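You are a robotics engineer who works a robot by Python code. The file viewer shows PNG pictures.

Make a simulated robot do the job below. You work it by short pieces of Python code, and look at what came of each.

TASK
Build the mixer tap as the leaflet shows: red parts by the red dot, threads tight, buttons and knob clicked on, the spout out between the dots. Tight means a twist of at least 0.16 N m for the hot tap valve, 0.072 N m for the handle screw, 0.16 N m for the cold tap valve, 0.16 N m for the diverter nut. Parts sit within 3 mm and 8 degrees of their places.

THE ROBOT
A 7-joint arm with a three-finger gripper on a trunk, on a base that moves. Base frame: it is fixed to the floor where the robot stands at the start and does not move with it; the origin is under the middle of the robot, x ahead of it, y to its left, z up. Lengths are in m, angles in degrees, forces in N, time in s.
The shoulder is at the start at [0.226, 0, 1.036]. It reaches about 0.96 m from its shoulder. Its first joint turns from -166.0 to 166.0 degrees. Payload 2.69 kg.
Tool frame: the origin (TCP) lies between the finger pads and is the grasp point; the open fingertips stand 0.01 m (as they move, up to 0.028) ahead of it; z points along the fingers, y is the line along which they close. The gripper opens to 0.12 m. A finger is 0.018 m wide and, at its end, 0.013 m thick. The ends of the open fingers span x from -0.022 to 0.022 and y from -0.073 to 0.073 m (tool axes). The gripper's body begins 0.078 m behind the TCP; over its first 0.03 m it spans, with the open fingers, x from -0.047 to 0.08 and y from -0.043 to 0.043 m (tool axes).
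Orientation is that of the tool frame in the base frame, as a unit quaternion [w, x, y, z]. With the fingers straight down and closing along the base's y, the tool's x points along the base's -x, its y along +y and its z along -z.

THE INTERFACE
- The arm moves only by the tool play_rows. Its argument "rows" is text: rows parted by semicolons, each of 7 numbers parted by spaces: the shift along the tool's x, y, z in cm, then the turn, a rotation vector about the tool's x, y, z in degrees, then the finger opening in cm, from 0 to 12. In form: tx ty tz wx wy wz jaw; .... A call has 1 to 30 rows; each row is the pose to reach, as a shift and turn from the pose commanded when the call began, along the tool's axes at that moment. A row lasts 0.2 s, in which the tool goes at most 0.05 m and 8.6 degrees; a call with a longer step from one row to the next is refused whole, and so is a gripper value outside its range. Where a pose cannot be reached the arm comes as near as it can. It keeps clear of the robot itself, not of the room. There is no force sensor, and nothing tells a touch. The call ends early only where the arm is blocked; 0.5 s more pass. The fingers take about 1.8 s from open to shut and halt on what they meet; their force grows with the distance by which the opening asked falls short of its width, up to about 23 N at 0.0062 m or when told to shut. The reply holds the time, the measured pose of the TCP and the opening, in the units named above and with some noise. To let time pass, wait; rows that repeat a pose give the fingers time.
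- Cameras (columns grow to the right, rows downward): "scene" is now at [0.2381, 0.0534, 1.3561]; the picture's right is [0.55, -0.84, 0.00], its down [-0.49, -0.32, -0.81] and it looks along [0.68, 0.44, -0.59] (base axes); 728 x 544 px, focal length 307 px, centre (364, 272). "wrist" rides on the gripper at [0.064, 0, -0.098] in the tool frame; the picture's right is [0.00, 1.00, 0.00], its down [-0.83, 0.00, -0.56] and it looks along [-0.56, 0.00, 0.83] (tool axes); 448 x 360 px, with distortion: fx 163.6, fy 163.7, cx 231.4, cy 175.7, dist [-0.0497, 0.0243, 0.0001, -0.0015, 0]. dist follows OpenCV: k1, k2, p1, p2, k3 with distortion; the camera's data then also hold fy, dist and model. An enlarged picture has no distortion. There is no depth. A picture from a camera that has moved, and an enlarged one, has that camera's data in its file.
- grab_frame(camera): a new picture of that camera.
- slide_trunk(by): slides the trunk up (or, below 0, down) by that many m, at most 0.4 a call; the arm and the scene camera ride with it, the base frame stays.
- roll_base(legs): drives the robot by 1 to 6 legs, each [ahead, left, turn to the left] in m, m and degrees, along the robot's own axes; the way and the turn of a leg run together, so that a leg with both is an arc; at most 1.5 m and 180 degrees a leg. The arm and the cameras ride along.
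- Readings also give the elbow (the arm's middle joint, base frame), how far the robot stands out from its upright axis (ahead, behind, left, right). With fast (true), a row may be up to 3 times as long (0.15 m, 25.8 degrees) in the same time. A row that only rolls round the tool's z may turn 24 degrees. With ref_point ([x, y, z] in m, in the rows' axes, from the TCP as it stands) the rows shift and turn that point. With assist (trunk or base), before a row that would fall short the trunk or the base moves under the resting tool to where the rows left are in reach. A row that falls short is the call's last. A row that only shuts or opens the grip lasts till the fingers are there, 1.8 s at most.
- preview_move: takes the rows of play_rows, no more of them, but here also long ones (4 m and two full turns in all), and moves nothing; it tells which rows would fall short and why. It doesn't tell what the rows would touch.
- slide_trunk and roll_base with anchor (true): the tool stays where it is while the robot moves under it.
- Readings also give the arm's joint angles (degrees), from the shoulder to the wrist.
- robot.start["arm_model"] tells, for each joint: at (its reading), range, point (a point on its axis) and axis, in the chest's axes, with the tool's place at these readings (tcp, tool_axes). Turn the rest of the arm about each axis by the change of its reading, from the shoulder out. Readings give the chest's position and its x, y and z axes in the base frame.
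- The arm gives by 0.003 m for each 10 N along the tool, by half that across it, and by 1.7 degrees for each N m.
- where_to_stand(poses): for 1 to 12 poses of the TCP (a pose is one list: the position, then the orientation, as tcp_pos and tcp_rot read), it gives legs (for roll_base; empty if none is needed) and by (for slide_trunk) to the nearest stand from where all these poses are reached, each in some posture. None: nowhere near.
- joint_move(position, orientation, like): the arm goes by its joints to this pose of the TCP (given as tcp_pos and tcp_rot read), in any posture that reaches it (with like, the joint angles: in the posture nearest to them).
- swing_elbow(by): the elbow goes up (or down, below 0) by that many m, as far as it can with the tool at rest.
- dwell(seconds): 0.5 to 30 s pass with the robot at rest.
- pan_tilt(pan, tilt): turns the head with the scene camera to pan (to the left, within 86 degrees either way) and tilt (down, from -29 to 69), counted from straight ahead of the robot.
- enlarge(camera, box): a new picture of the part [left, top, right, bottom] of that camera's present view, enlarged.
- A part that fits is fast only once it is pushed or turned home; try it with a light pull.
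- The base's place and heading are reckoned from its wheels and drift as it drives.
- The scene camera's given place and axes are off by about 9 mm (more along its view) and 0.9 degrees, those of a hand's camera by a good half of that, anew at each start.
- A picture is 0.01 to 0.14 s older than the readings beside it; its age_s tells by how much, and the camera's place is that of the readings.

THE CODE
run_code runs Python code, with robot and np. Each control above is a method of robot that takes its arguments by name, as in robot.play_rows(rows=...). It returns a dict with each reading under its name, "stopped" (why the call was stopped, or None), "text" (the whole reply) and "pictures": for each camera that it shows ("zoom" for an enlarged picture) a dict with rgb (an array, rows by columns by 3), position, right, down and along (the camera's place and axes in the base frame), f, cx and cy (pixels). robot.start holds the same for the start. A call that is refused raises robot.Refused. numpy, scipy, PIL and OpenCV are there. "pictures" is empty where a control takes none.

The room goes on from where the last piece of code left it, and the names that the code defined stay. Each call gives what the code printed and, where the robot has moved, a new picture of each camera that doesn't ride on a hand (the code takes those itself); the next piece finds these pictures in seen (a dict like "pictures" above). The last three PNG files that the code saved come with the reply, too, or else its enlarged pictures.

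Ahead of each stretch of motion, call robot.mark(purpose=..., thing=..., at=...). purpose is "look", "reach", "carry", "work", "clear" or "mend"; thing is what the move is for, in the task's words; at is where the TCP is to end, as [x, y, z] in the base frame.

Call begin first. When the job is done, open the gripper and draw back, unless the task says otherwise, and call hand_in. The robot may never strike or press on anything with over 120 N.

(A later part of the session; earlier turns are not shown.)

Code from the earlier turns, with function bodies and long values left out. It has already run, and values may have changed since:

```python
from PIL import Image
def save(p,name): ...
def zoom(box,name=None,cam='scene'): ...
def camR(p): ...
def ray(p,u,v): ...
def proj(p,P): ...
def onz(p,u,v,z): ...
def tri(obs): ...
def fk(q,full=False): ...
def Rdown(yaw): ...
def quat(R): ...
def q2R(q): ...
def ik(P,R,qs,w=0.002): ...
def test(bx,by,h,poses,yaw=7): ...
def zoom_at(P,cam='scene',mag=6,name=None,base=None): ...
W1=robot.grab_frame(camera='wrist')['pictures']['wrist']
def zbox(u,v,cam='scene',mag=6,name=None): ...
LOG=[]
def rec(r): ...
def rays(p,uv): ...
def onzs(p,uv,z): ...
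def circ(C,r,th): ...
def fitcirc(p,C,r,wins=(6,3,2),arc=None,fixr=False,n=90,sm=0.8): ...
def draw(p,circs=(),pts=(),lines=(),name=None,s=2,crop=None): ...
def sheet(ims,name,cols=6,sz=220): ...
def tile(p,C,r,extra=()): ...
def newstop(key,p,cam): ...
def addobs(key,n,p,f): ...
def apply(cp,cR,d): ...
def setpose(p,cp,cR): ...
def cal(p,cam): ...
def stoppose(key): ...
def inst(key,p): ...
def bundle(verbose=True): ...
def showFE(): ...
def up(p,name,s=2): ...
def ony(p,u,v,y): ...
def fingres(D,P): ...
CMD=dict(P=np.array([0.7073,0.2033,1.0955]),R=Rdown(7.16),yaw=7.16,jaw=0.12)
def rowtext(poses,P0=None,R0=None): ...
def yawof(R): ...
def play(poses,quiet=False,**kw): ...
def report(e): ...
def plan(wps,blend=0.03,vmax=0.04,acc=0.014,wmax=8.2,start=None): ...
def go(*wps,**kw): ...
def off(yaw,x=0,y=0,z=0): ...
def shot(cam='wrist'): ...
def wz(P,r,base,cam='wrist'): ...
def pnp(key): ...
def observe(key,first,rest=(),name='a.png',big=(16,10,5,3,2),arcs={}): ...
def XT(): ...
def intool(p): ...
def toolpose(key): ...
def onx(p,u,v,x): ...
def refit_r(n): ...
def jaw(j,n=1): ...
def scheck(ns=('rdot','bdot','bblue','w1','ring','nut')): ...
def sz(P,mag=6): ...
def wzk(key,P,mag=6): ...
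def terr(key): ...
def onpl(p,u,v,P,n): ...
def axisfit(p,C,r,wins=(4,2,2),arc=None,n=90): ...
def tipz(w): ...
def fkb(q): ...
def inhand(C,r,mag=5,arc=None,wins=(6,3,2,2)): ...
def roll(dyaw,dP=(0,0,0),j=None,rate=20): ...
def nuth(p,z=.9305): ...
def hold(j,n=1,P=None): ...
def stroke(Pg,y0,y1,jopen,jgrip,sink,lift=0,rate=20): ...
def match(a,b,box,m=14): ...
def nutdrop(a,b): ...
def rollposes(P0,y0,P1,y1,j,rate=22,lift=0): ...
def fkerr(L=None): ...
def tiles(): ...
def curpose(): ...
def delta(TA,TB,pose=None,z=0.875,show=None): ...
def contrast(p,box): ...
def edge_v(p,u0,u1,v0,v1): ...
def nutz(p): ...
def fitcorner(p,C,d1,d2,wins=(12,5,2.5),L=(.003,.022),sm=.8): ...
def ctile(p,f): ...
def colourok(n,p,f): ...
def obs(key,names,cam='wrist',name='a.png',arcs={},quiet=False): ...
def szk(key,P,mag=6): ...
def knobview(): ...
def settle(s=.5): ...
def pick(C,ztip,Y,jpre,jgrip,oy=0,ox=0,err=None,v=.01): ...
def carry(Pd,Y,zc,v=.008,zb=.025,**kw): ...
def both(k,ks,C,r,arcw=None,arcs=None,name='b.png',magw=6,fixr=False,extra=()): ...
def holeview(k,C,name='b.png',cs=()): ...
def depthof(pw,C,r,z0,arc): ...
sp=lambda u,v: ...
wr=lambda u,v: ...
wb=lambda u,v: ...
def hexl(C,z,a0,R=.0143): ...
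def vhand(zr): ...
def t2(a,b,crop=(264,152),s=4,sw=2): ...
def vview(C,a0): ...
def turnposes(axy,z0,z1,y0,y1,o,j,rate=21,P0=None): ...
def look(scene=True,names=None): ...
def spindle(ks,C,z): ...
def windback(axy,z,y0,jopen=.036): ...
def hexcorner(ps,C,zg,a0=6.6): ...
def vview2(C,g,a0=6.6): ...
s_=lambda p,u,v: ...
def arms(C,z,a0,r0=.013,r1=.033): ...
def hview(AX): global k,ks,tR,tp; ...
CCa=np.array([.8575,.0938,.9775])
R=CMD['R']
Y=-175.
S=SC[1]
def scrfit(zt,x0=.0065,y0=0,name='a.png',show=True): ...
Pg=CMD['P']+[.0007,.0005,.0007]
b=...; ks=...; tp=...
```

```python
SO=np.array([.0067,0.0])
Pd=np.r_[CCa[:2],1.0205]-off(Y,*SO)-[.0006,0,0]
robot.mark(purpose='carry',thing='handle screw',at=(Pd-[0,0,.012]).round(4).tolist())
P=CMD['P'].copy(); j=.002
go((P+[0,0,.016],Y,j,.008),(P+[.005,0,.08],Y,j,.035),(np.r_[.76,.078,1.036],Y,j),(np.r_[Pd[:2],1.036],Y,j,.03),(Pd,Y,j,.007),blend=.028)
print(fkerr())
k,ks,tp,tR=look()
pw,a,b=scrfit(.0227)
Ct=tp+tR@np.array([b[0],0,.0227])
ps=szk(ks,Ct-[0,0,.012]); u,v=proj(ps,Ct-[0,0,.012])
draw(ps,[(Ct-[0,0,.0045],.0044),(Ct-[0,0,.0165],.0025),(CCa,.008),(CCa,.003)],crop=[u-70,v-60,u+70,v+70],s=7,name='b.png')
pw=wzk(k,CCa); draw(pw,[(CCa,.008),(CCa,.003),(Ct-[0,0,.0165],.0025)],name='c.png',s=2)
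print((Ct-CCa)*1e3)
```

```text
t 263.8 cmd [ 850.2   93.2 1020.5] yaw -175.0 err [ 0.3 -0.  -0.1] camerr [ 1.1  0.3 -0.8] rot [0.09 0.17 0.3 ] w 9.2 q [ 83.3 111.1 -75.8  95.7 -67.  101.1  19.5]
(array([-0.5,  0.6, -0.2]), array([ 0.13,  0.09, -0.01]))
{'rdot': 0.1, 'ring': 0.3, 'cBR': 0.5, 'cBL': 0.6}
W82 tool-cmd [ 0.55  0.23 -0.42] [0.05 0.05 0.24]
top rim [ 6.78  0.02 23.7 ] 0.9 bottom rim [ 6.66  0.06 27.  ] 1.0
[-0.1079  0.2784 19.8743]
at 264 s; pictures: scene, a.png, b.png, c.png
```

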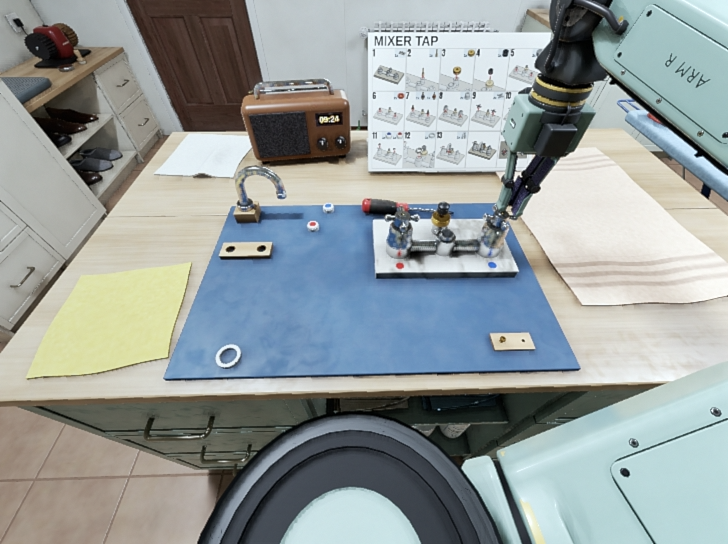

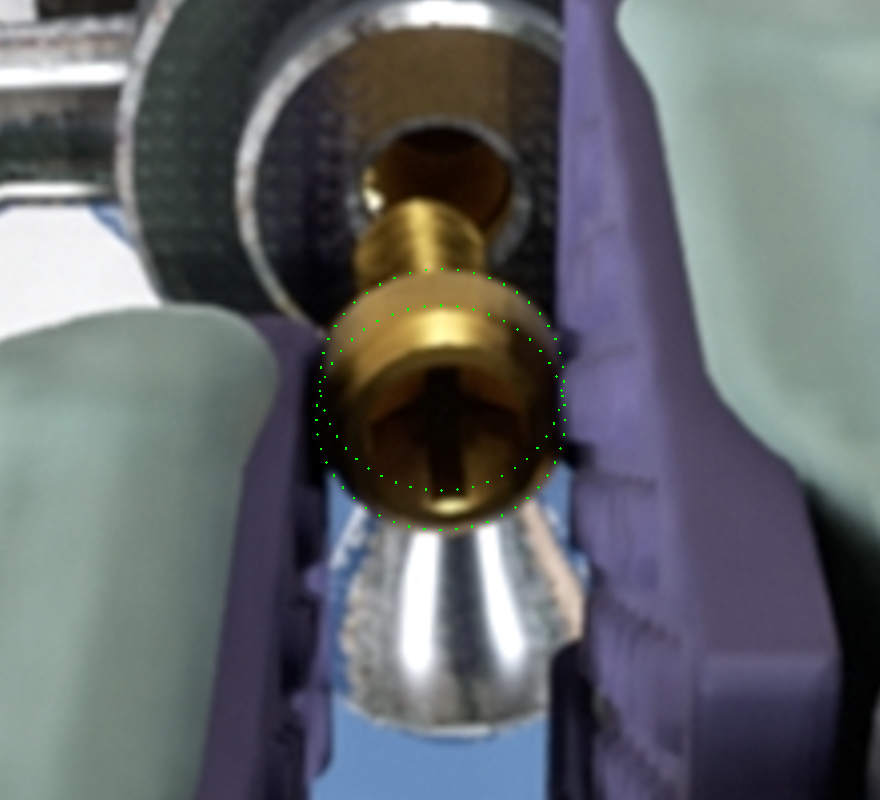

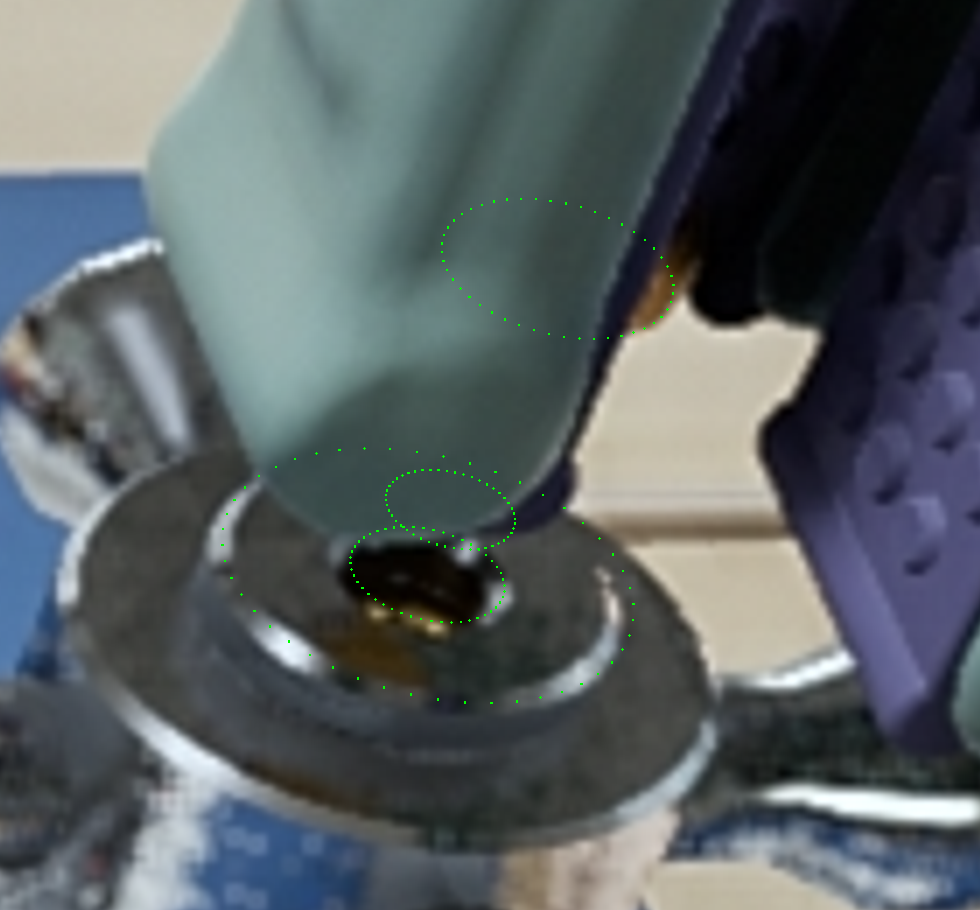

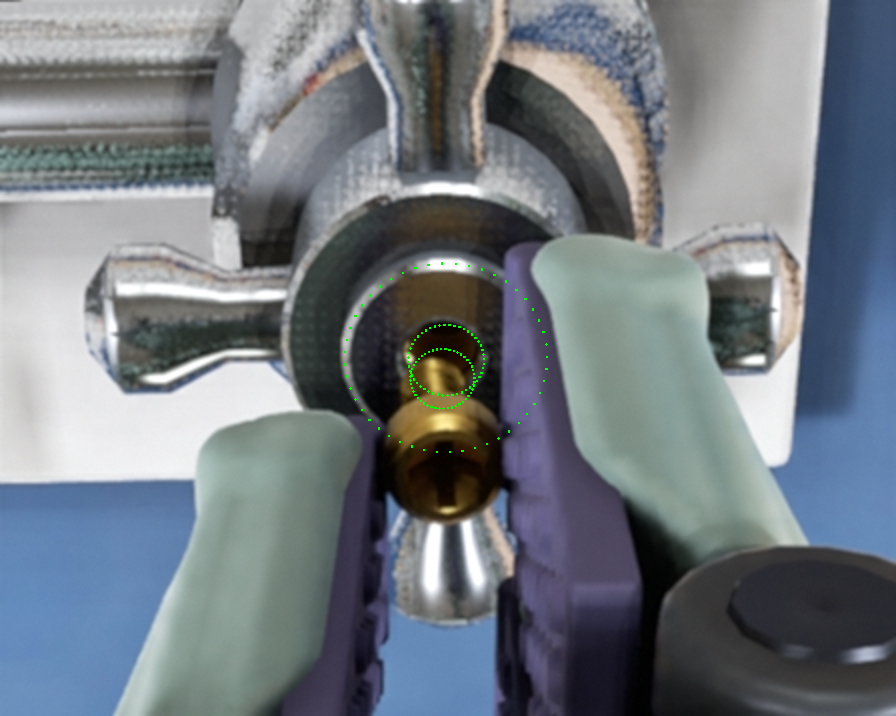

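```python
def sview(AX,zt=.0227):
    global k,ks,tp,tR,Ct,Hh
    k,ks,tp,tR=look()
    pw=wzk(k,AX+[0,0,.004]); f=fitcirc(pw,AX-[0,0,.0004],.008,wins=(8,4,2),fixr=True,arc=[(np.degrees(np.arctan2(tR[1,0],tR[0,0]))-100,np.degrees(np.arctan2(tR[1,0],tR[0,0]))+25)]); Hh=f['C']
    _,a,b=scrfit(zt,show=False); Ct=tp+tR@np.array([b[0],b[1],zt])
    u,v=proj(pw,AX+[0,0,.004]); draw(pw,[(Hh,.008),(Hh+[0,0,.0004],.003),(Ct-[0,0,.0043],.0044)],crop=[u-110,v-100,u+110,v+100],s=4,name='a.png')
    ps=szk(ks,AX); u,v=proj(ps,AX+[0,0,.004]); draw(ps,[(Hh,.008),(Ct-[0,0,.0043],.0044)],crop=[u-70,v-60,u+70,v+60],s=6,name='b.png')
    print('boss',(Hh*1e3).round(2),round(f['inl'],2),'in tool',(tR.T@(Hh-tp)*1e3).round(2),'head-boss',((Ct-Hh)*1e3).round(2))
Pd=CMD['P']+[.0006,-.0006,-.0055]
robot.mark(purpose='carry',thing='handle screw',at=Pd.round(4).tolist())
P=CMD['P'].copy(); d=Pd-P
play([(P+d*[.8,.8,.25],R,j),(P+d*[1,1,.55],R,j),(P+d*[1,1,.85],R,j),(Pd,R,j)])
print(fkerr()); sview(CCa)
```

```text
t 264.8 cmd [ 850.8   92.6 1015. ] yaw -175.0 err [0.1 0.1 0.3] camerr [ 1.6 -0.1 -2.2] rot [0.17 0.12 0.31] w 9.2 q [ 83.2 110.7 -76.4  95.8 -67.5 100.7  19.4]
(array([ 0.4, -0.3, -0.8]), array([ 0.07,  0.2 , -0.03]))
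{'rdot': 0.1, 'ring': 0.3, 'cBR': 0.5, 'cBL': 0.2}
W83 tool-cmd [ 1.32 -0.37 -1.1 ] [0.11 0.06 0.24]
top rim [ 5.84 -0.51 23.7 ] 0.6 bottom rim [ 6.65  0.07 27.  ] 1.0
boss [857.96  93.31 977.1 ] 0.74 in tool [ 5.92 -0.45 36.8 ] head-boss [ 0.8  -0.48 14.09]
at 265 s; pictures: scene, a.png, b.png
```

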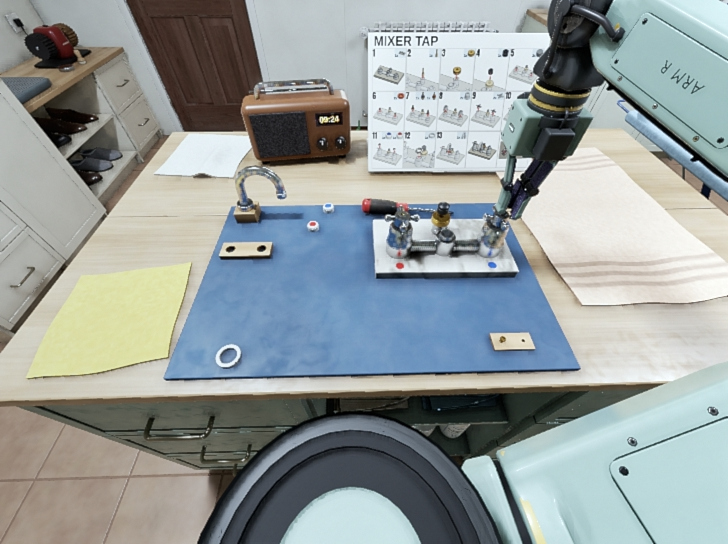

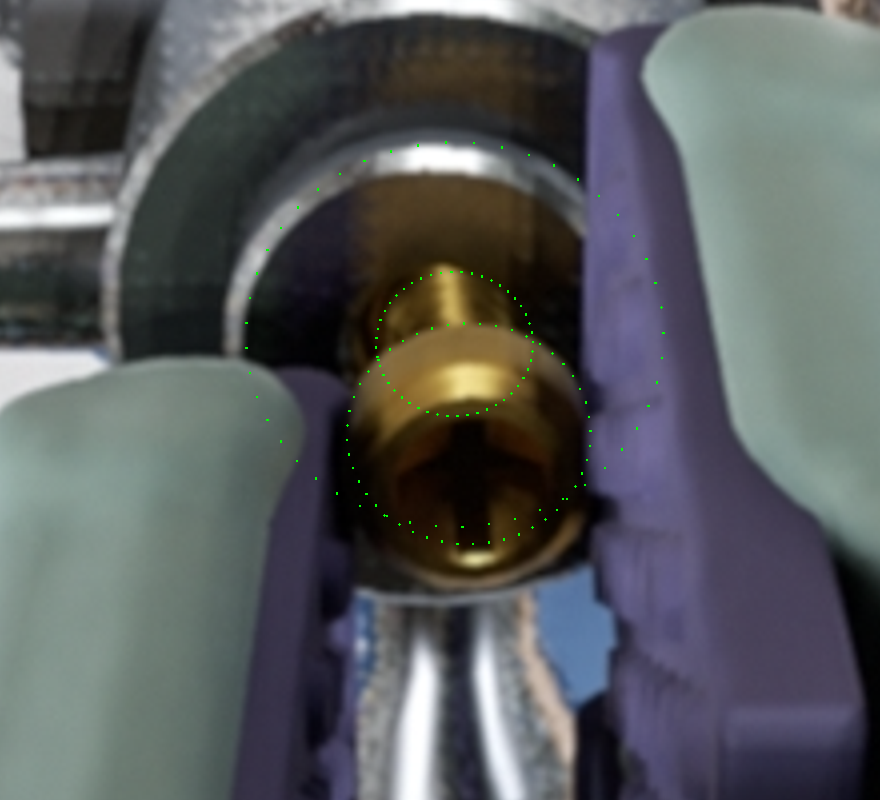

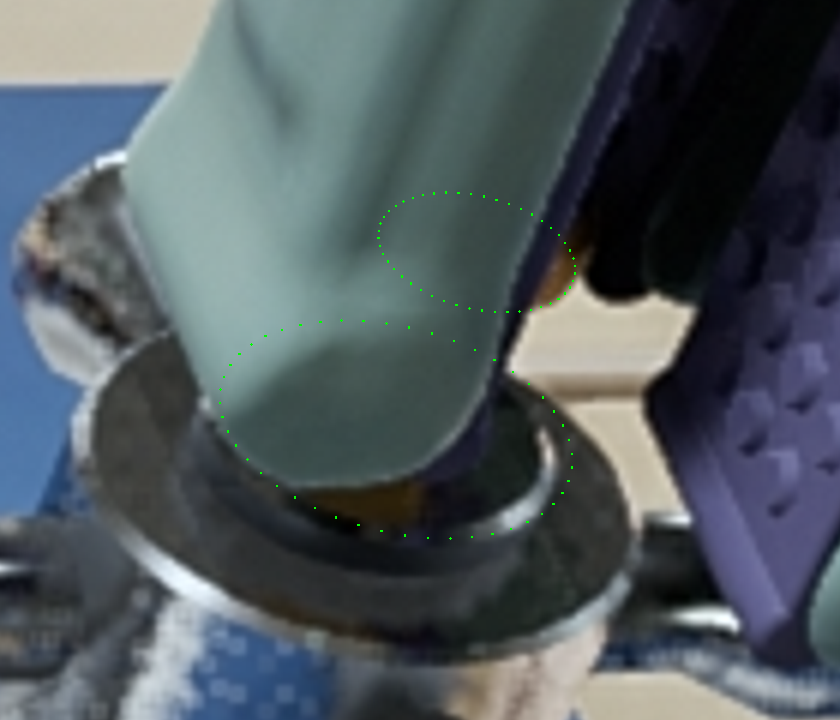

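```python
P=CMD['P'].copy(); d=np.array([-.0006,.0008,-.004]); Pd=P+d; j=.0072
robot.mark(purpose='carry',thing='handle screw',at=Pd.round(4).tolist())
play([(P+d*[.4,.4,.1],R,j),(P+d*[.8,.8,.3],R,j),(P+d*[1,1,.55],R,j),(P+d*[1,1,.85],R,j),(Pd,R,j)])
CCa=np.array([.8579,.0941,.9775])
print(fkerr()); sview(CCa)
```

```text
t 266.1 cmd [ 850.2   93.4 1011. ] yaw -175.0 err [0.9 0.1 0.3] camerr [ 0.6 -0.5  0.1] rot [0.12 0.1  0.29] w 9.2 q [ 83.3 110.5 -76.5  96.3 -67.6 100.4  19.6]
(array([0.5, 0.2, 0.4]), array([0.12, 0.16, 0.07]))
{'rdot': 0.1, 'ring': 0.3, 'cBR': 0.3, 'cBL': 0.2}
W84 tool-cmd [ 1.4  -0.61  0.08] [0.12 0.05 0.24]
top rim [ 7.12 -0.08 23.7 ] 0.85 bottom rim [ 6.7   0.07 27.  ] 0.95
boss [857.76  93.51 977.1 ] 0.67 in tool [ 6.2  -0.07 33.97] head-boss [ 0.53 -0.12 11.27]
at 266 s; pictures: scene, a.png, b.png
```

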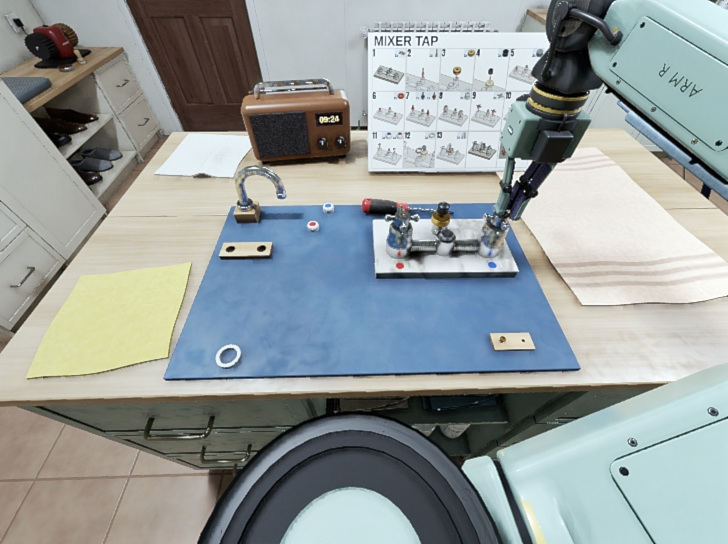

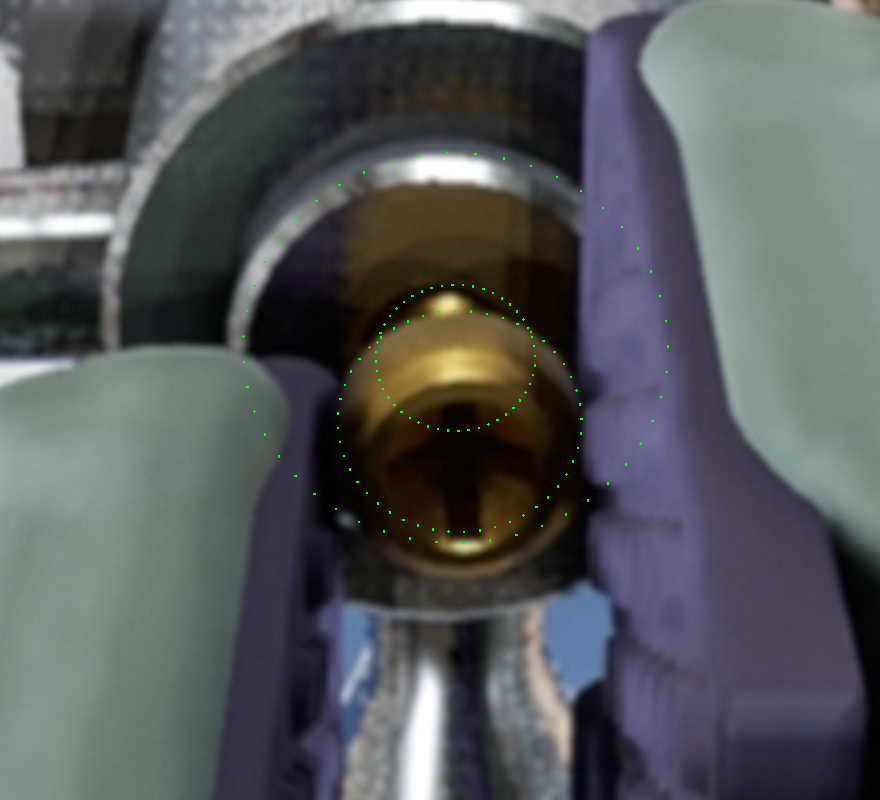

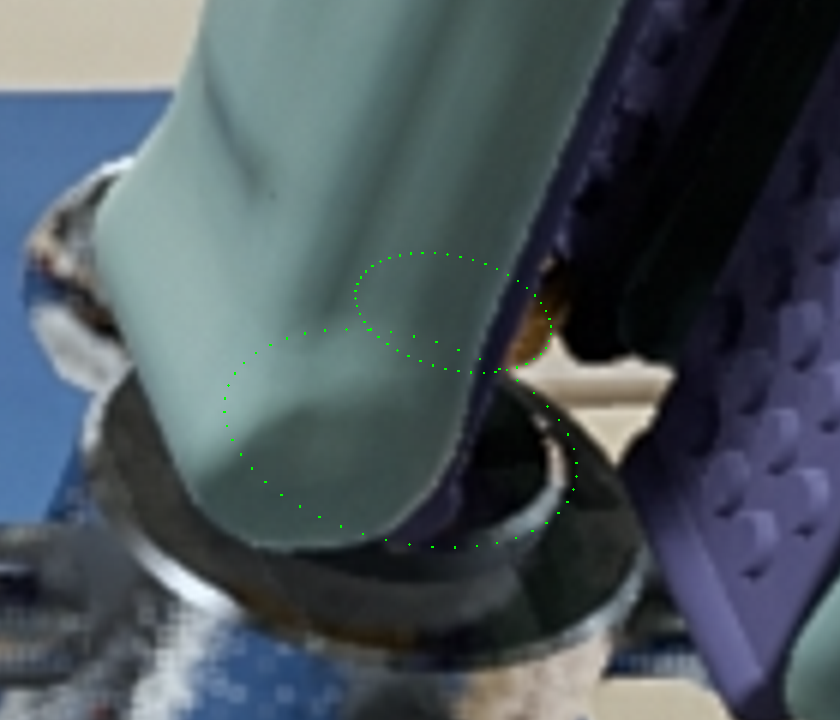

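```python
P=CMD['P'].copy(); d=np.array([-.0003,.0004,-.0025]); Pd=P+d
robot.mark(purpose='carry',thing='handle screw',at=Pd.round(4).tolist())
play([(P+d*.45,R,j),(P+d*.85,R,j),(Pd,R,j)])
print(fkerr()); sview(CCa)
```

```text
t 267.0 cmd [ 849.9   93.8 1008.5] yaw -175.0 err [ 0.6 -0.8  1.5] camerr [ 0.7 -0.6  0.9] rot [0.16 0.16 0.23] w 8.3 q [ 83.4 110.3 -76.6  96.5 -67.8 100.2  19.7]
(array([ 0.8, -0.6,  0.8]), array([ 0.13,  0.09, -0.02]))
{'rdot': 0.0, 'ring': 0.3, 'cBR': 0.2, 'cBL': 0.4}
W85 tool-cmd [ 1.38 -0.48  0.46] [0.13 0.06 0.25]
top rim [ 6.57  0.47 23.7 ] 0.72 bottom rim [ 6.24  0.04 27.  ] 1.0
boss [857.59  94.04 977.1 ] 0.83 in tool [ 6.35 -0.05 31.86] head-boss [-0.09 -0.12  9.16]
at 267 s; pictures: scene, a.png, b.png
```

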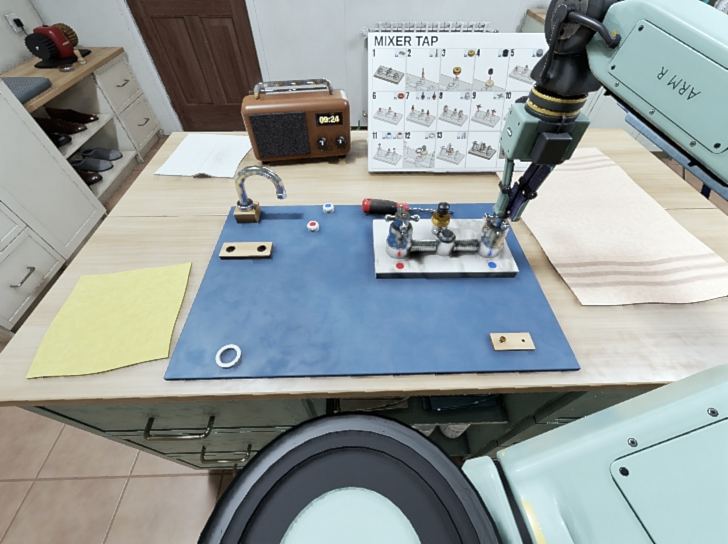

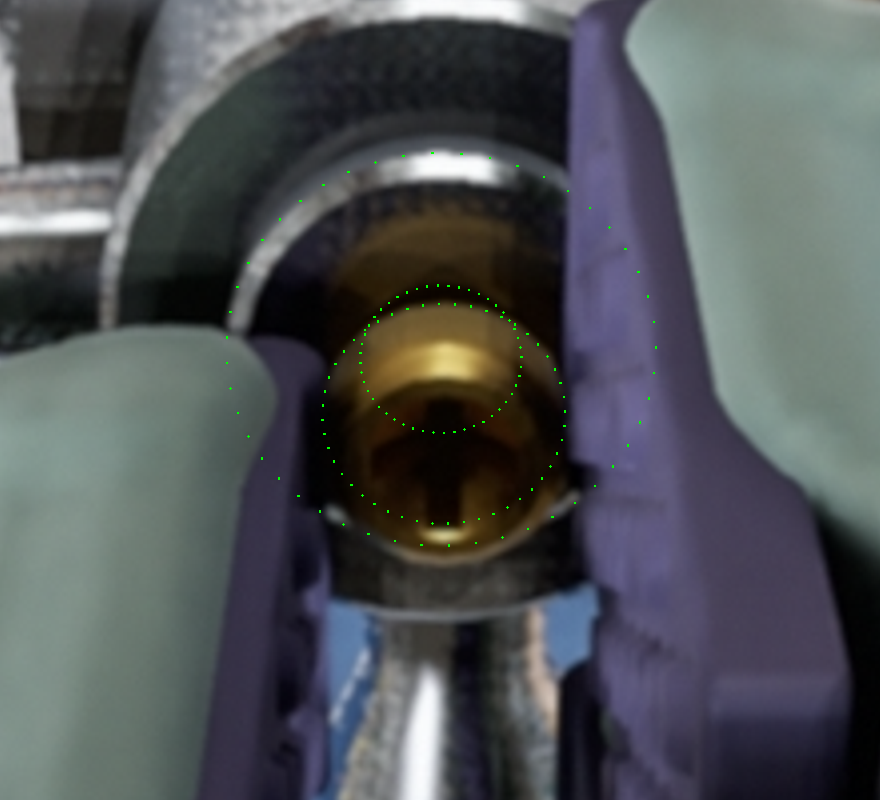

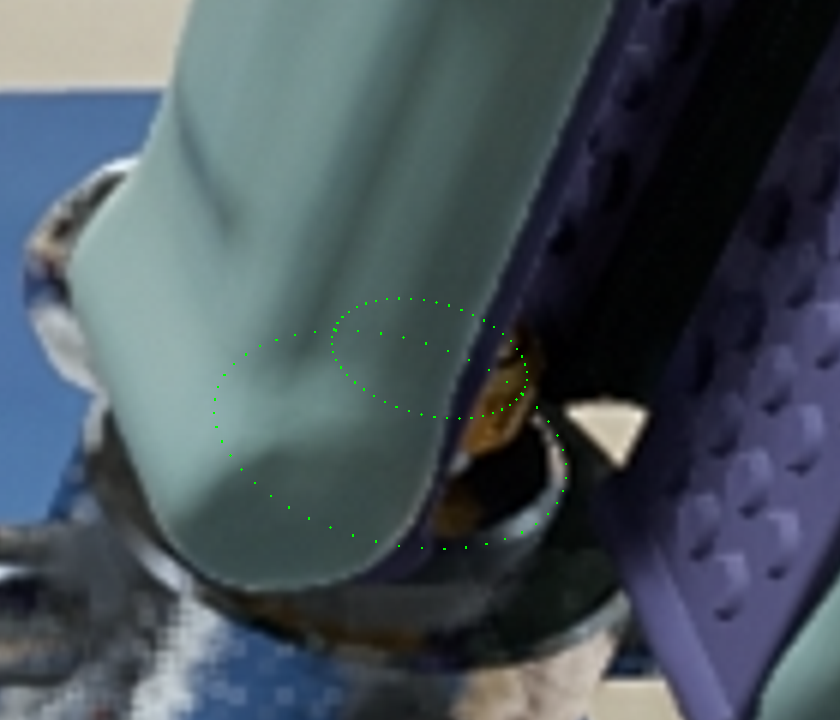

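```python
AXc=np.array([.8557,.0942]); ZS=1.0072
P=CMD['P'].copy(); Pd=np.r_[P[:2],ZS]
robot.mark(purpose='work',thing='handle screw',at=(np.r_[AXc,ZS]-off(-293.4,.0058,0)).round(4).tolist())
play([((P+Pd)/2,R,j),(Pd,R,j),(Pd,R,.001)]+turnposes(AXc,ZS,ZS-.0002,-175,-293.4,(.0058,0),.001,rate=17,P0=Pd))
TURN=118.4
print(fkerr())
k,ks,tp,tR=look(); pw,a,b=scrfit(tp[2]-.9845,x0=.0058)
save(szk(ks,CCa),'b.png')
```

```text
t 270.0 cmd [ 858.    99.5 1007. ] yaw -293.4 err [-0.6  0.4  2.4] camerr [ 0.3 -0.7  1.1] rot [-0.15 -0.1   0.2 ] w 8.3 q [ 82.4 111.9 -78.5  96.  -66.9  98.3 138.2]
(array([ 0.1, -0.4, -0.2]), array([-0.1 , -0.09, -0.11]))
{'rdot': 0.1, 'bdot': 0.1, 'bblue': 0.3, 'ring': 0.2}
W86 tool-cmd [ 0.89 -0.54  1.47] [-0.16 -0.17  0.22]
top rim [ 5.06  0.61 24.97] 0.78 bottom rim [ 5.63  0.03 28.27] 1.0
at 270 s; pictures: scene, a.png, b.png
```

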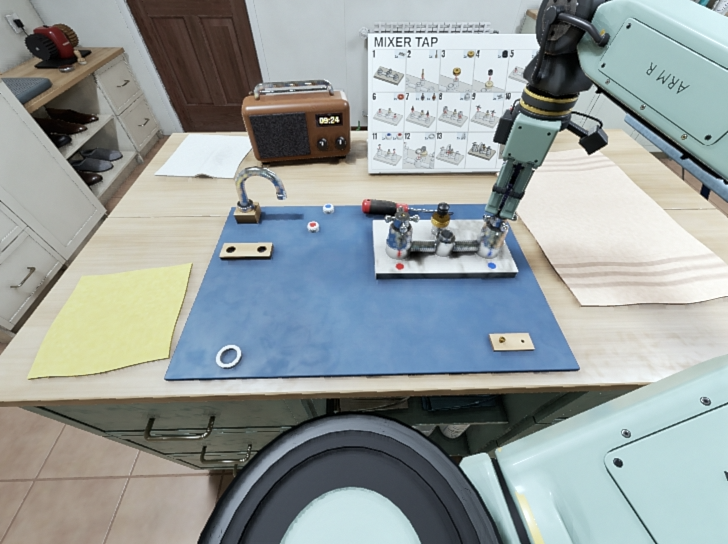

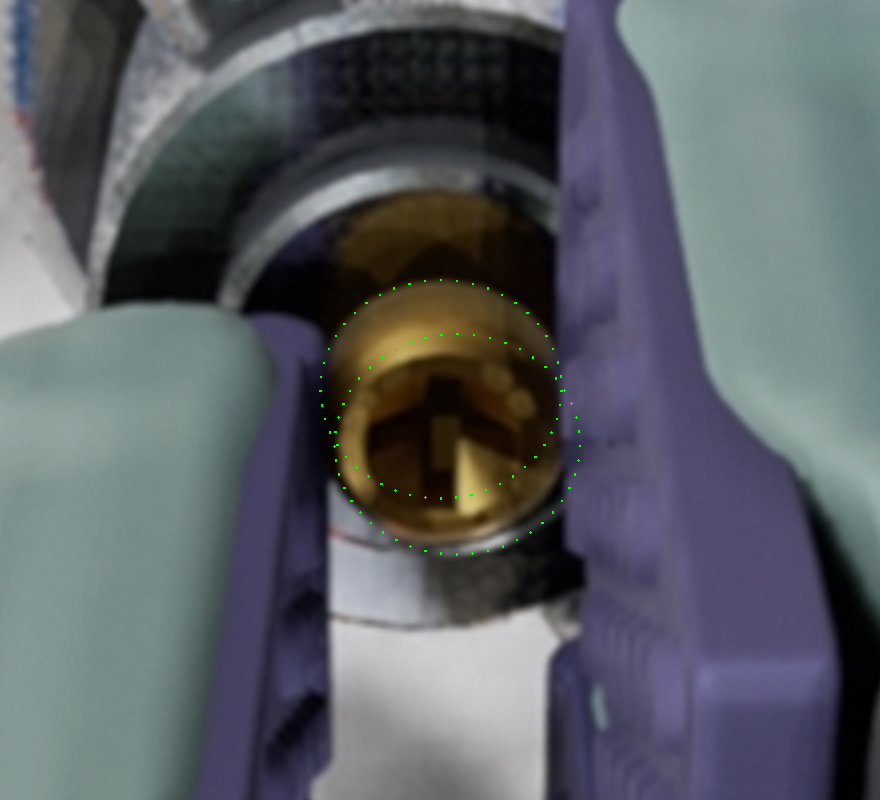

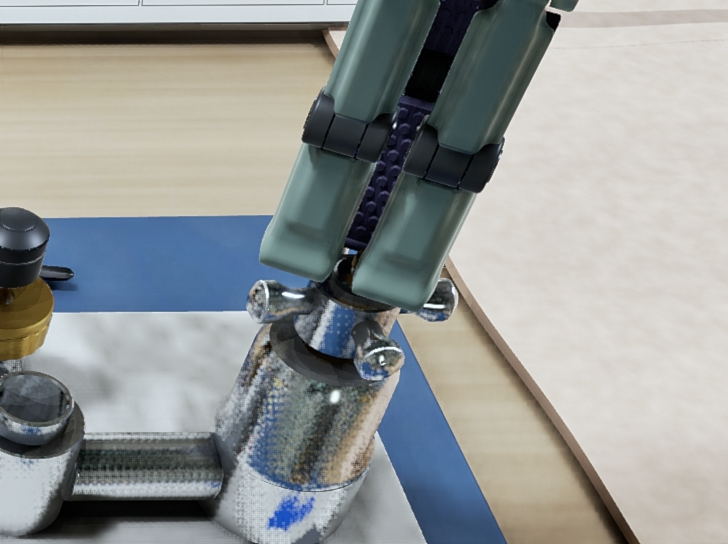

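```python
def orbit(axy,z0,z1,y0,y1,o,j,pre=(),post=(),rates=(22,17)):
    for rate in rates:
        try:
            ps=list(pre)+turnposes(axy,z0,z1,y0,y1,o,j,rate=rate,P0=(pre[-1][0] if len(pre) else CMD['P']))
            ps+= [(ps[-1][0]+[0,0,dz],ps[-1][1],jj) for dz,jj in post]
            return play(ps,_long=True)
        except robot.Refused as e: print('refused',rate,str(e)[:120])
O=(.0065,0)
robot.mark(purpose='work',thing='handle screw',at=(np.r_[AXc,ZS]-off(6.6,*O)).round(4).tolist())
Pu=CMD['P']+[0,0,.0008]
orbit(AXc,1.0088,1.0085,-293.4,6.6,O,.016,pre=[(Pu,CMD['R'],.016)])
print(fkerr())
k,ks,tp,tR=look(); pw,a,b=scrfit(tp[2]-.9845,x0=.0065)
save(szk(ks,CCa),'b.png')
```

```text
refused 22 row 3 steps farther than a row can; nothing moved
t 274.7 cmd [ 862.2   94.9 1008.5] yaw 6.6 err [ 0.7 -0.5 -1.2] camerr [ 2.2 -0.5 -0.6] rot [0.12 0.19 0.25] w 16.2 q [  80.4  106.8  -74.5   94.3  -71.4  103.6 -161.1]
(array([ 0.9,  0.3, -0.5]), array([0.11, 0.16, 0.1 ]))
{'rdot': 0.1, 'bdot': 0.2, 'bred': 0.0, 'bblue': 0.2, 'cFR': 0.7, 'cBL': 0.4}
W87 tool-cmd [ 1.59 -0.25 -1.23] [0.06 0.23 0.29]
top rim [ 6.92 -0.05 23.77] 1.0 bottom rim [ 6.97 -0.07 27.07] 1.0
at 275 s; pictures: scene, a.png, b.png
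```

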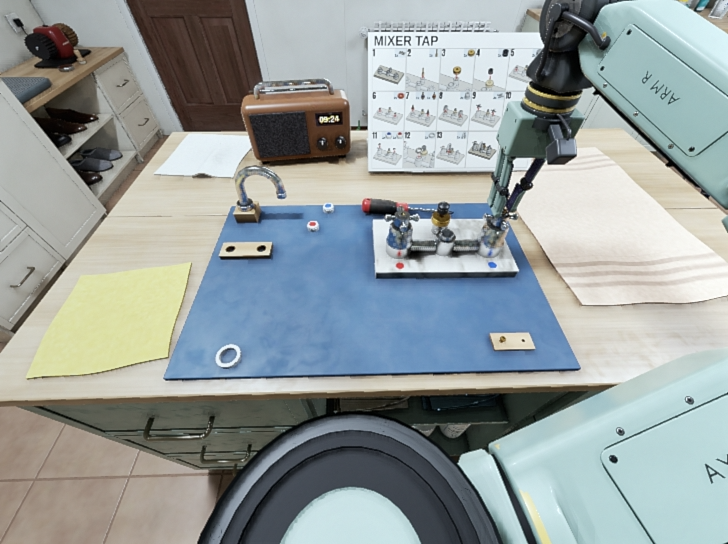

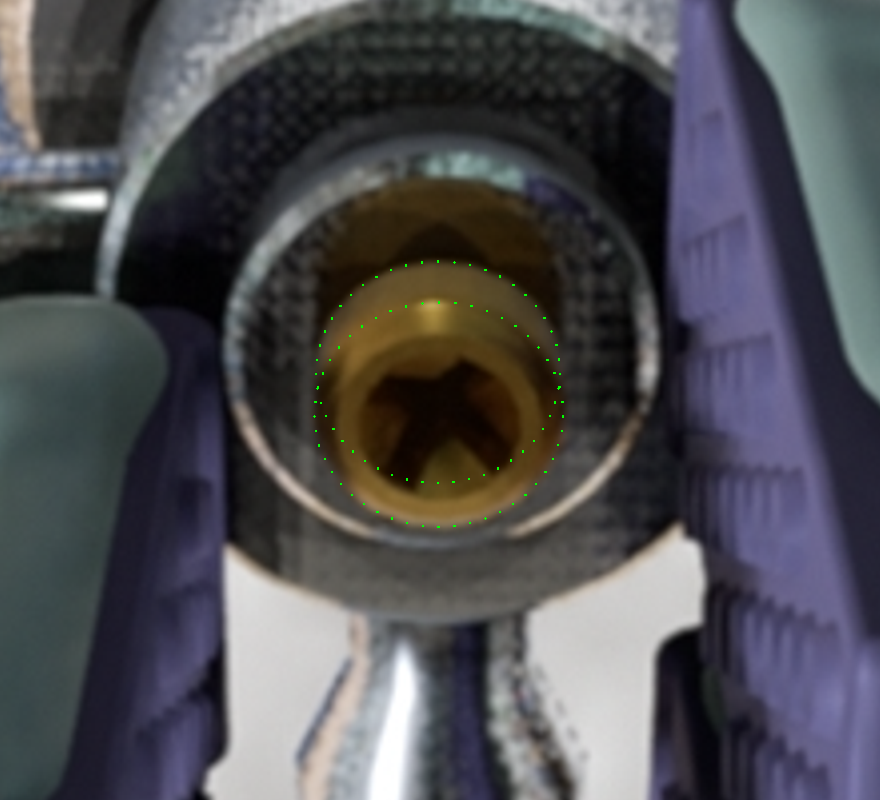

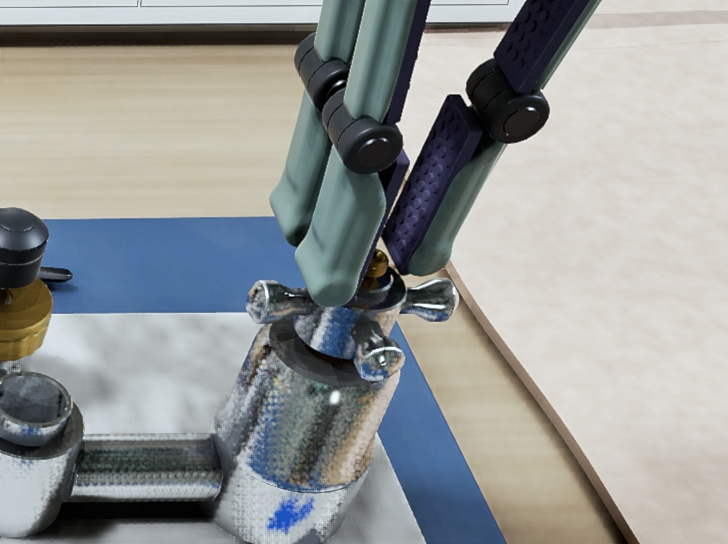

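```python
robot.mark(purpose='work',thing='handle screw',at=(np.r_[AXc,ZS]-off(-293.4,*O)).round(4).tolist())
P=CMD['P']-[0,0,.0004]
orbit(AXc,1.0081,1.0074,6.6,-293.4,O,.001,pre=[(P,CMD['R'],.001)],rates=(17,)); TURN+=300
print(fkerr())
k,ks,tp,tR=look(); pw,a,b=scrfit(tp[2]-.984,x0=.0065,name='c.png')
if abs(LOG[-1]['w']-.0083)<.0006:
    orbit(AXc,1.0086,1.0084,-293.4,6.6,O,.015,pre=[(CMD['P']+[0,0,.0006],CMD['R'],.015)],rates=(17,))
    print(fkerr())
    k,ks,tp,tR=look(); pw,a,b=scrfit(tp[2]-.984,x0=.0065)
    save(szk(ks,CCa),'b.png')
```

```text
t 279.6 cmd [ 858.3  100.2 1007.4] yaw -293.4 err [ 0.4  0.1 -0.4] camerr [ 1.2 -0.7 -1.8] rot [-0.12  0.06 -0.02] w 9.0 q [ 82.5 114.  -80.3  95.8 -65.   96.6 137.6]
(array([ 0.3,  0.4, -0.3]), array([-0.08,  0.15, -0.25]))
{'rdot': 0.1, 'bdot': 0.1, 'bblue': 0.5, 'ring': 0.3}
W88 tool-cmd [ 1.37 -0.05 -0.94] [-0.1   0.02 -0.08]
top rim [ 6.27  0.44 23.46] 0.65 bottom rim [ 6.59  1.39 26.76] 0.53
at 280 s; pictures: scene, c.png
```

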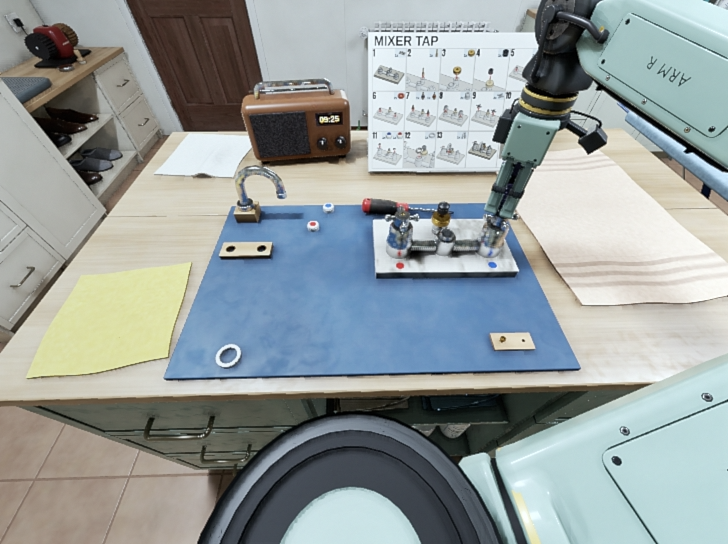

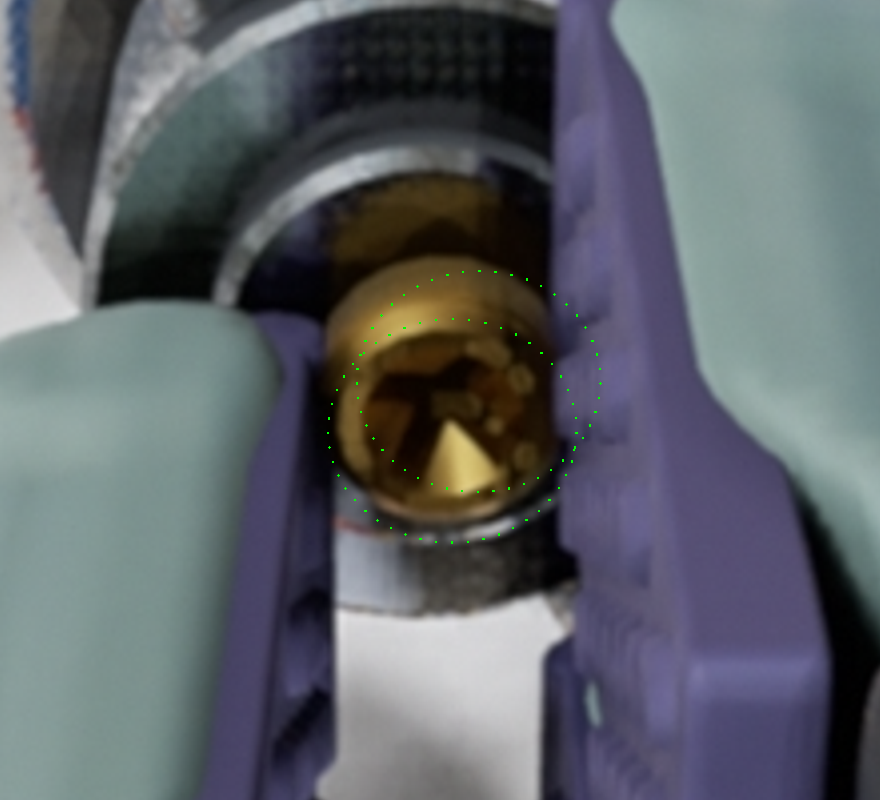

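```python
def sgap(name='a.png',zg=.002):
    """height of the head's underside over the handle boss, from parallax (both on one axis)"""
    global k,ks,tp,tR
    k,ks,tp,tR=look(); zb=tp[2]-.9775
    C=np.array([.0066,0,zb]); u,v=proj(intool(W1),C-[0,0,.002]); pw=intool(zbox(u,v,'wrist',6))
    h=fitcirc(pw,C,.008,wins=(8,4,2),arc=[(-70,70),(130,230)],fixr=True,n=80)
    g=fitcirc(pw,h['C']-[0,0,zg],.0044,wins=(5,3,2),arc=[(-55,55)],fixr=True,n=40)
    o=pw['position']; d=g['C']-o; t=(h['C'][0]-o[0])/d[0]; Q=o+t*d
    u,v=proj(pw,C); draw(pw,[(h['C'],.008),(g['C'],.0044)],crop=[u-110,v-100,u+110,v+100],s=4,name=name)
    print('boss in tool',(h['C']*1e3).round(2),round(h['inl'],2),'head',(g['C']*1e3).round(2),round(g['inl'],2),'gap mm %.2f'%((zb-Q[2])*1e3)); return h['C'],g['C']
robot.mark(purpose='work',thing='handle screw',at=(np.r_[AXc,ZS]-off(6.6,*O)).round(4).tolist())
orbit(AXc,1.0086,1.0084,-293.4,6.6,O,.015,pre=[(CMD['P']+[0,0,.0006],CMD['R'],.015)],rates=(17,))
print(fkerr()); sgap()
ps=szk(ks,CCa); u,v=proj(ps,CCa); draw(ps,[],crop=[u-70,v-60,u+70,v+60],s=6,name='b.png')
```

```text
t 284.3 cmd [ 862.2   94.9 1008.4] yaw 6.6 err [ 1.  -0.3  0.1] camerr [ 0.9  0.2 -0.7] rot [-0.26 -0.01  0.24] w 14.7 q [  80.   104.8  -72.7   94.8  -73.5  105.4 -160.1]
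(array([ 0.3, -0. , -0.9]), array([-0.27, -0.1 , -0.07]))
{'rdot': 0.1, 'bdot': 0.1, 'bred': 0.1, 'bblue': 0.1, 'cFR': 0.2, 'cBL': 0.4}
W89 tool-cmd [ 0.93 -0.4  -1.06] [-0.25 -0.04  0.15]
boss in tool [ 5.87  0.3  29.84] 0.89 head [ 6.39  0.18 27.84] 1.0 gap mm 0.92
at 284 s; pictures: scene, a.png, b.png
```

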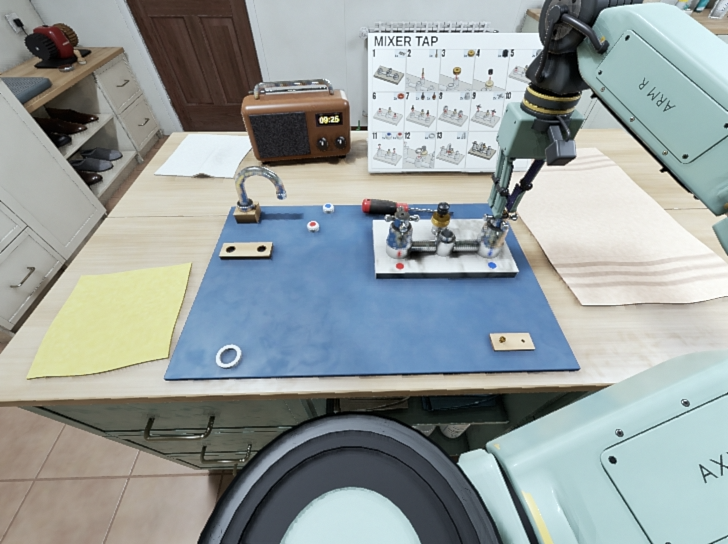

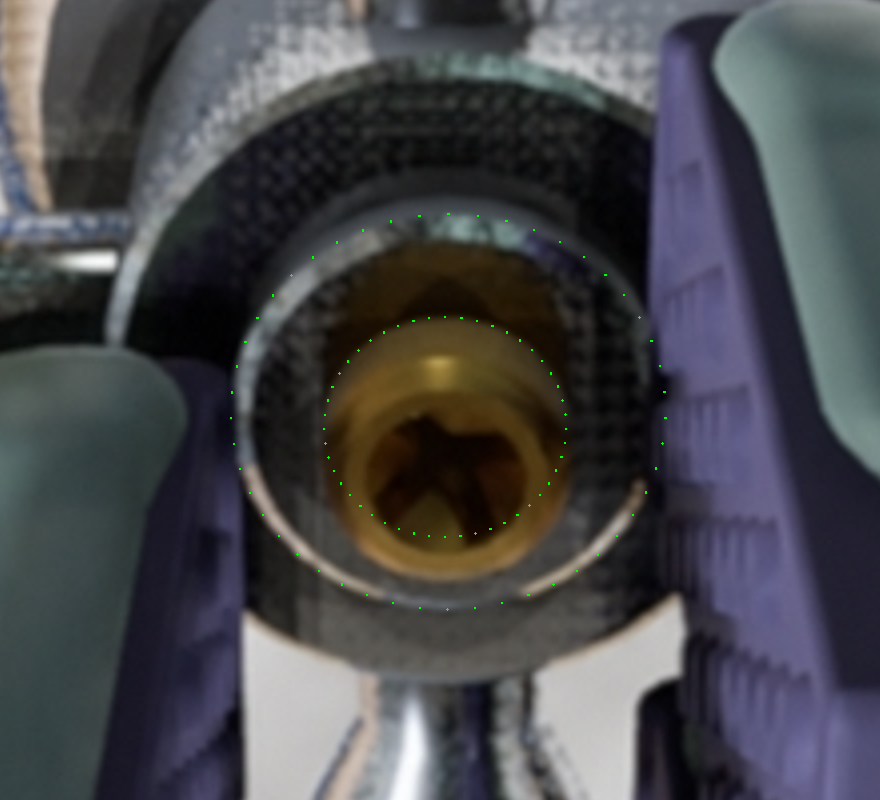

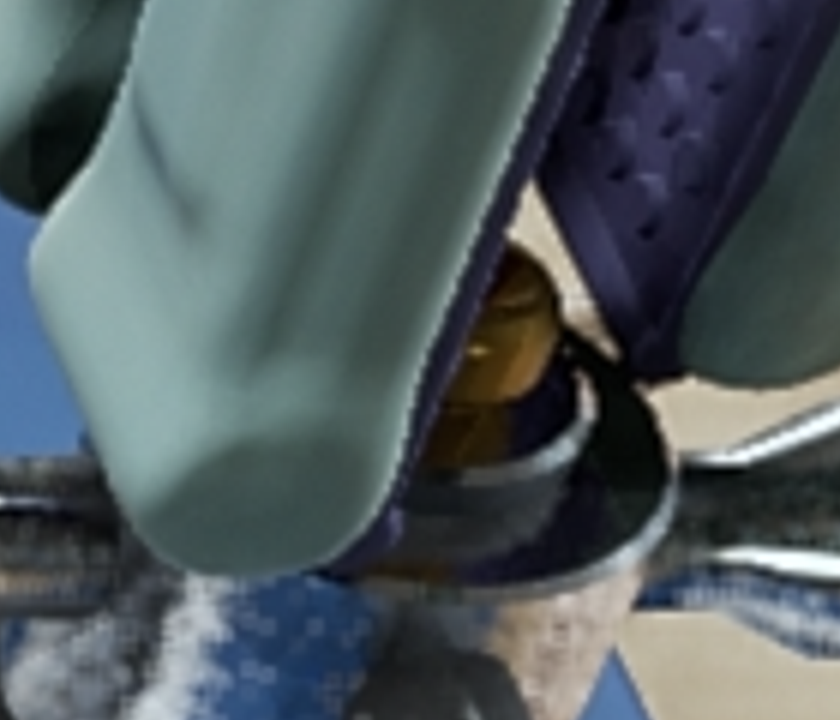

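```python
def headpic(name=None):
    C=np.array([.0062,0,.025]); u,v=proj(intool(W1),C); pw=intool(zbox(u,v,'wrist',6)); u,v=proj(pw,C)
    a=np.asarray(Image.fromarray(pw['rgb']).crop((int(u-55),int(v-60),int(u+55),int(v+50))).resize((660,660),Image.BICUBIC)).astype(float)
    im=Image.fromarray((255*(a/255)**.6).astype(np.uint8))
    if name: im.save(name)
    return im
I0=headpic()
robot.mark(purpose='work',thing='handle screw',at=(np.r_[AXc,ZS]-off(-293.4,*O)).round(4).tolist())
P=CMD['P']-[0,0,.0003]
orbit(AXc,1.0081,1.0074,6.6,-293.4,O,.001,pre=[(P,CMD['R'],.001)],rates=(17,)); TURN+=300
print(fkerr(),TURN)
I1=headpic(); sheet([('before',I0),('after',I1)],'a.png',cols=2,sz=600)
```

```text
t 289.2 cmd [ 858.3  100.2 1007.4] yaw -293.4 err [-0.4 -0.5  0.8] camerr [ 1.2  0.  -1.3] rot [0.17 0.19 0.36] w 8.3 q [ 82.4 113.2 -79.8  95.7 -65.5  97.3 137.4]
(array([-0. , -0.2, -1.2]), array([0.09, 0.31, 0.11])) 718.4
at 289 s; pictures: scene, a.png
```

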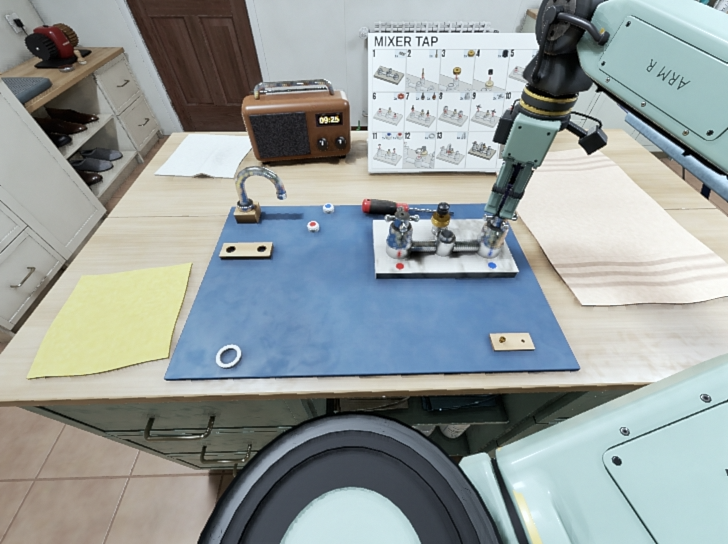

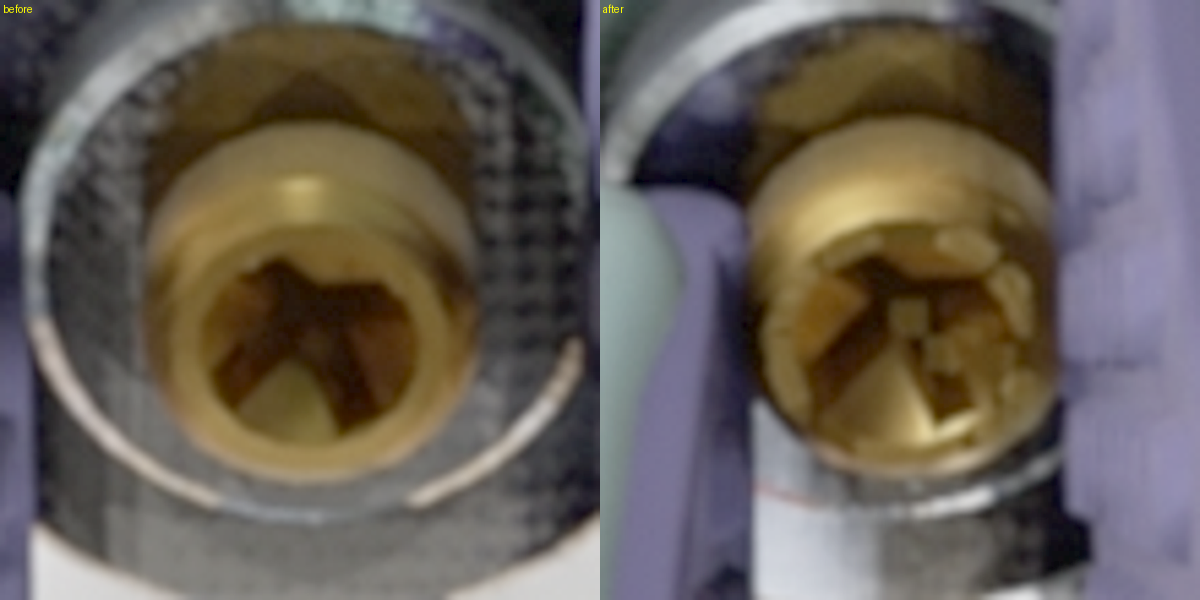

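```python
TA=tiles(); play(hold(.015)); TB=tiles(); delta(TA,TB); print(fkerr())
robot.mark(purpose='work',thing='handle screw',at=(np.r_[AXc,ZS]-off(6.6,*O)).round(4).tolist())
orbit(AXc,1.0086,1.0084,-293.4,6.6,O,.015,rates=(17,))
print(fkerr()); sgap(zg=.001)
ps=szk(ks,CCa); u,v=proj(ps,CCa); draw(ps,[],crop=[u-70,v-60,u+70,v+60],s=6,name='b.png')
```

```text
t 289.9 cmd [ 858.3  100.2 1007.4] yaw -293.4 err [-0.4 -0.6  0.9] camerr [ 1.2  0.  -1.2] rot [0.09 0.1  0.41] w 14.8 q [ 82.5 113.2 -79.7  95.8 -65.6  97.2 137.4]
n 69 shift mm [-0.4  -0.46 -0.01] turn deg [ 0.131 -0.286 -0.016] res 0.25 -> twist N m 0.01
(array([ 0.1, -0.4, -0.8]), array([0.04, 0.12, 0.12]))
t 294.8 cmd [ 862.2   94.9 1008.4] yaw 6.6 err [-0.1 -0.7 -0.3] camerr [ 0.3 -0.8  0.2] rot [0.06 0.07 0.29] w 14.8 q [  79.9  104.4  -72.1   94.4  -73.5  106.1 -160.3]
(array([-0.3, -0.8,  1.2]), array([0.12, 0.03, 0.01]))
{'rdot': 0.2, 'bdot': 0.3, 'bred': 0.2, 'bblue': 0.3, 'cFR': 0.6, 'cBL': 0.4}
W90 tool-cmd [ 0.57 -1.02 -0.  ] [0.02 0.06 0.27]
boss in tool [ 5.82  0.38 30.9 ] 0.54 head [ 5.74  0.6  29.9 ] 1.0 gap mm 1.16
at 295 s; pictures: scene, a.png, b.png
```

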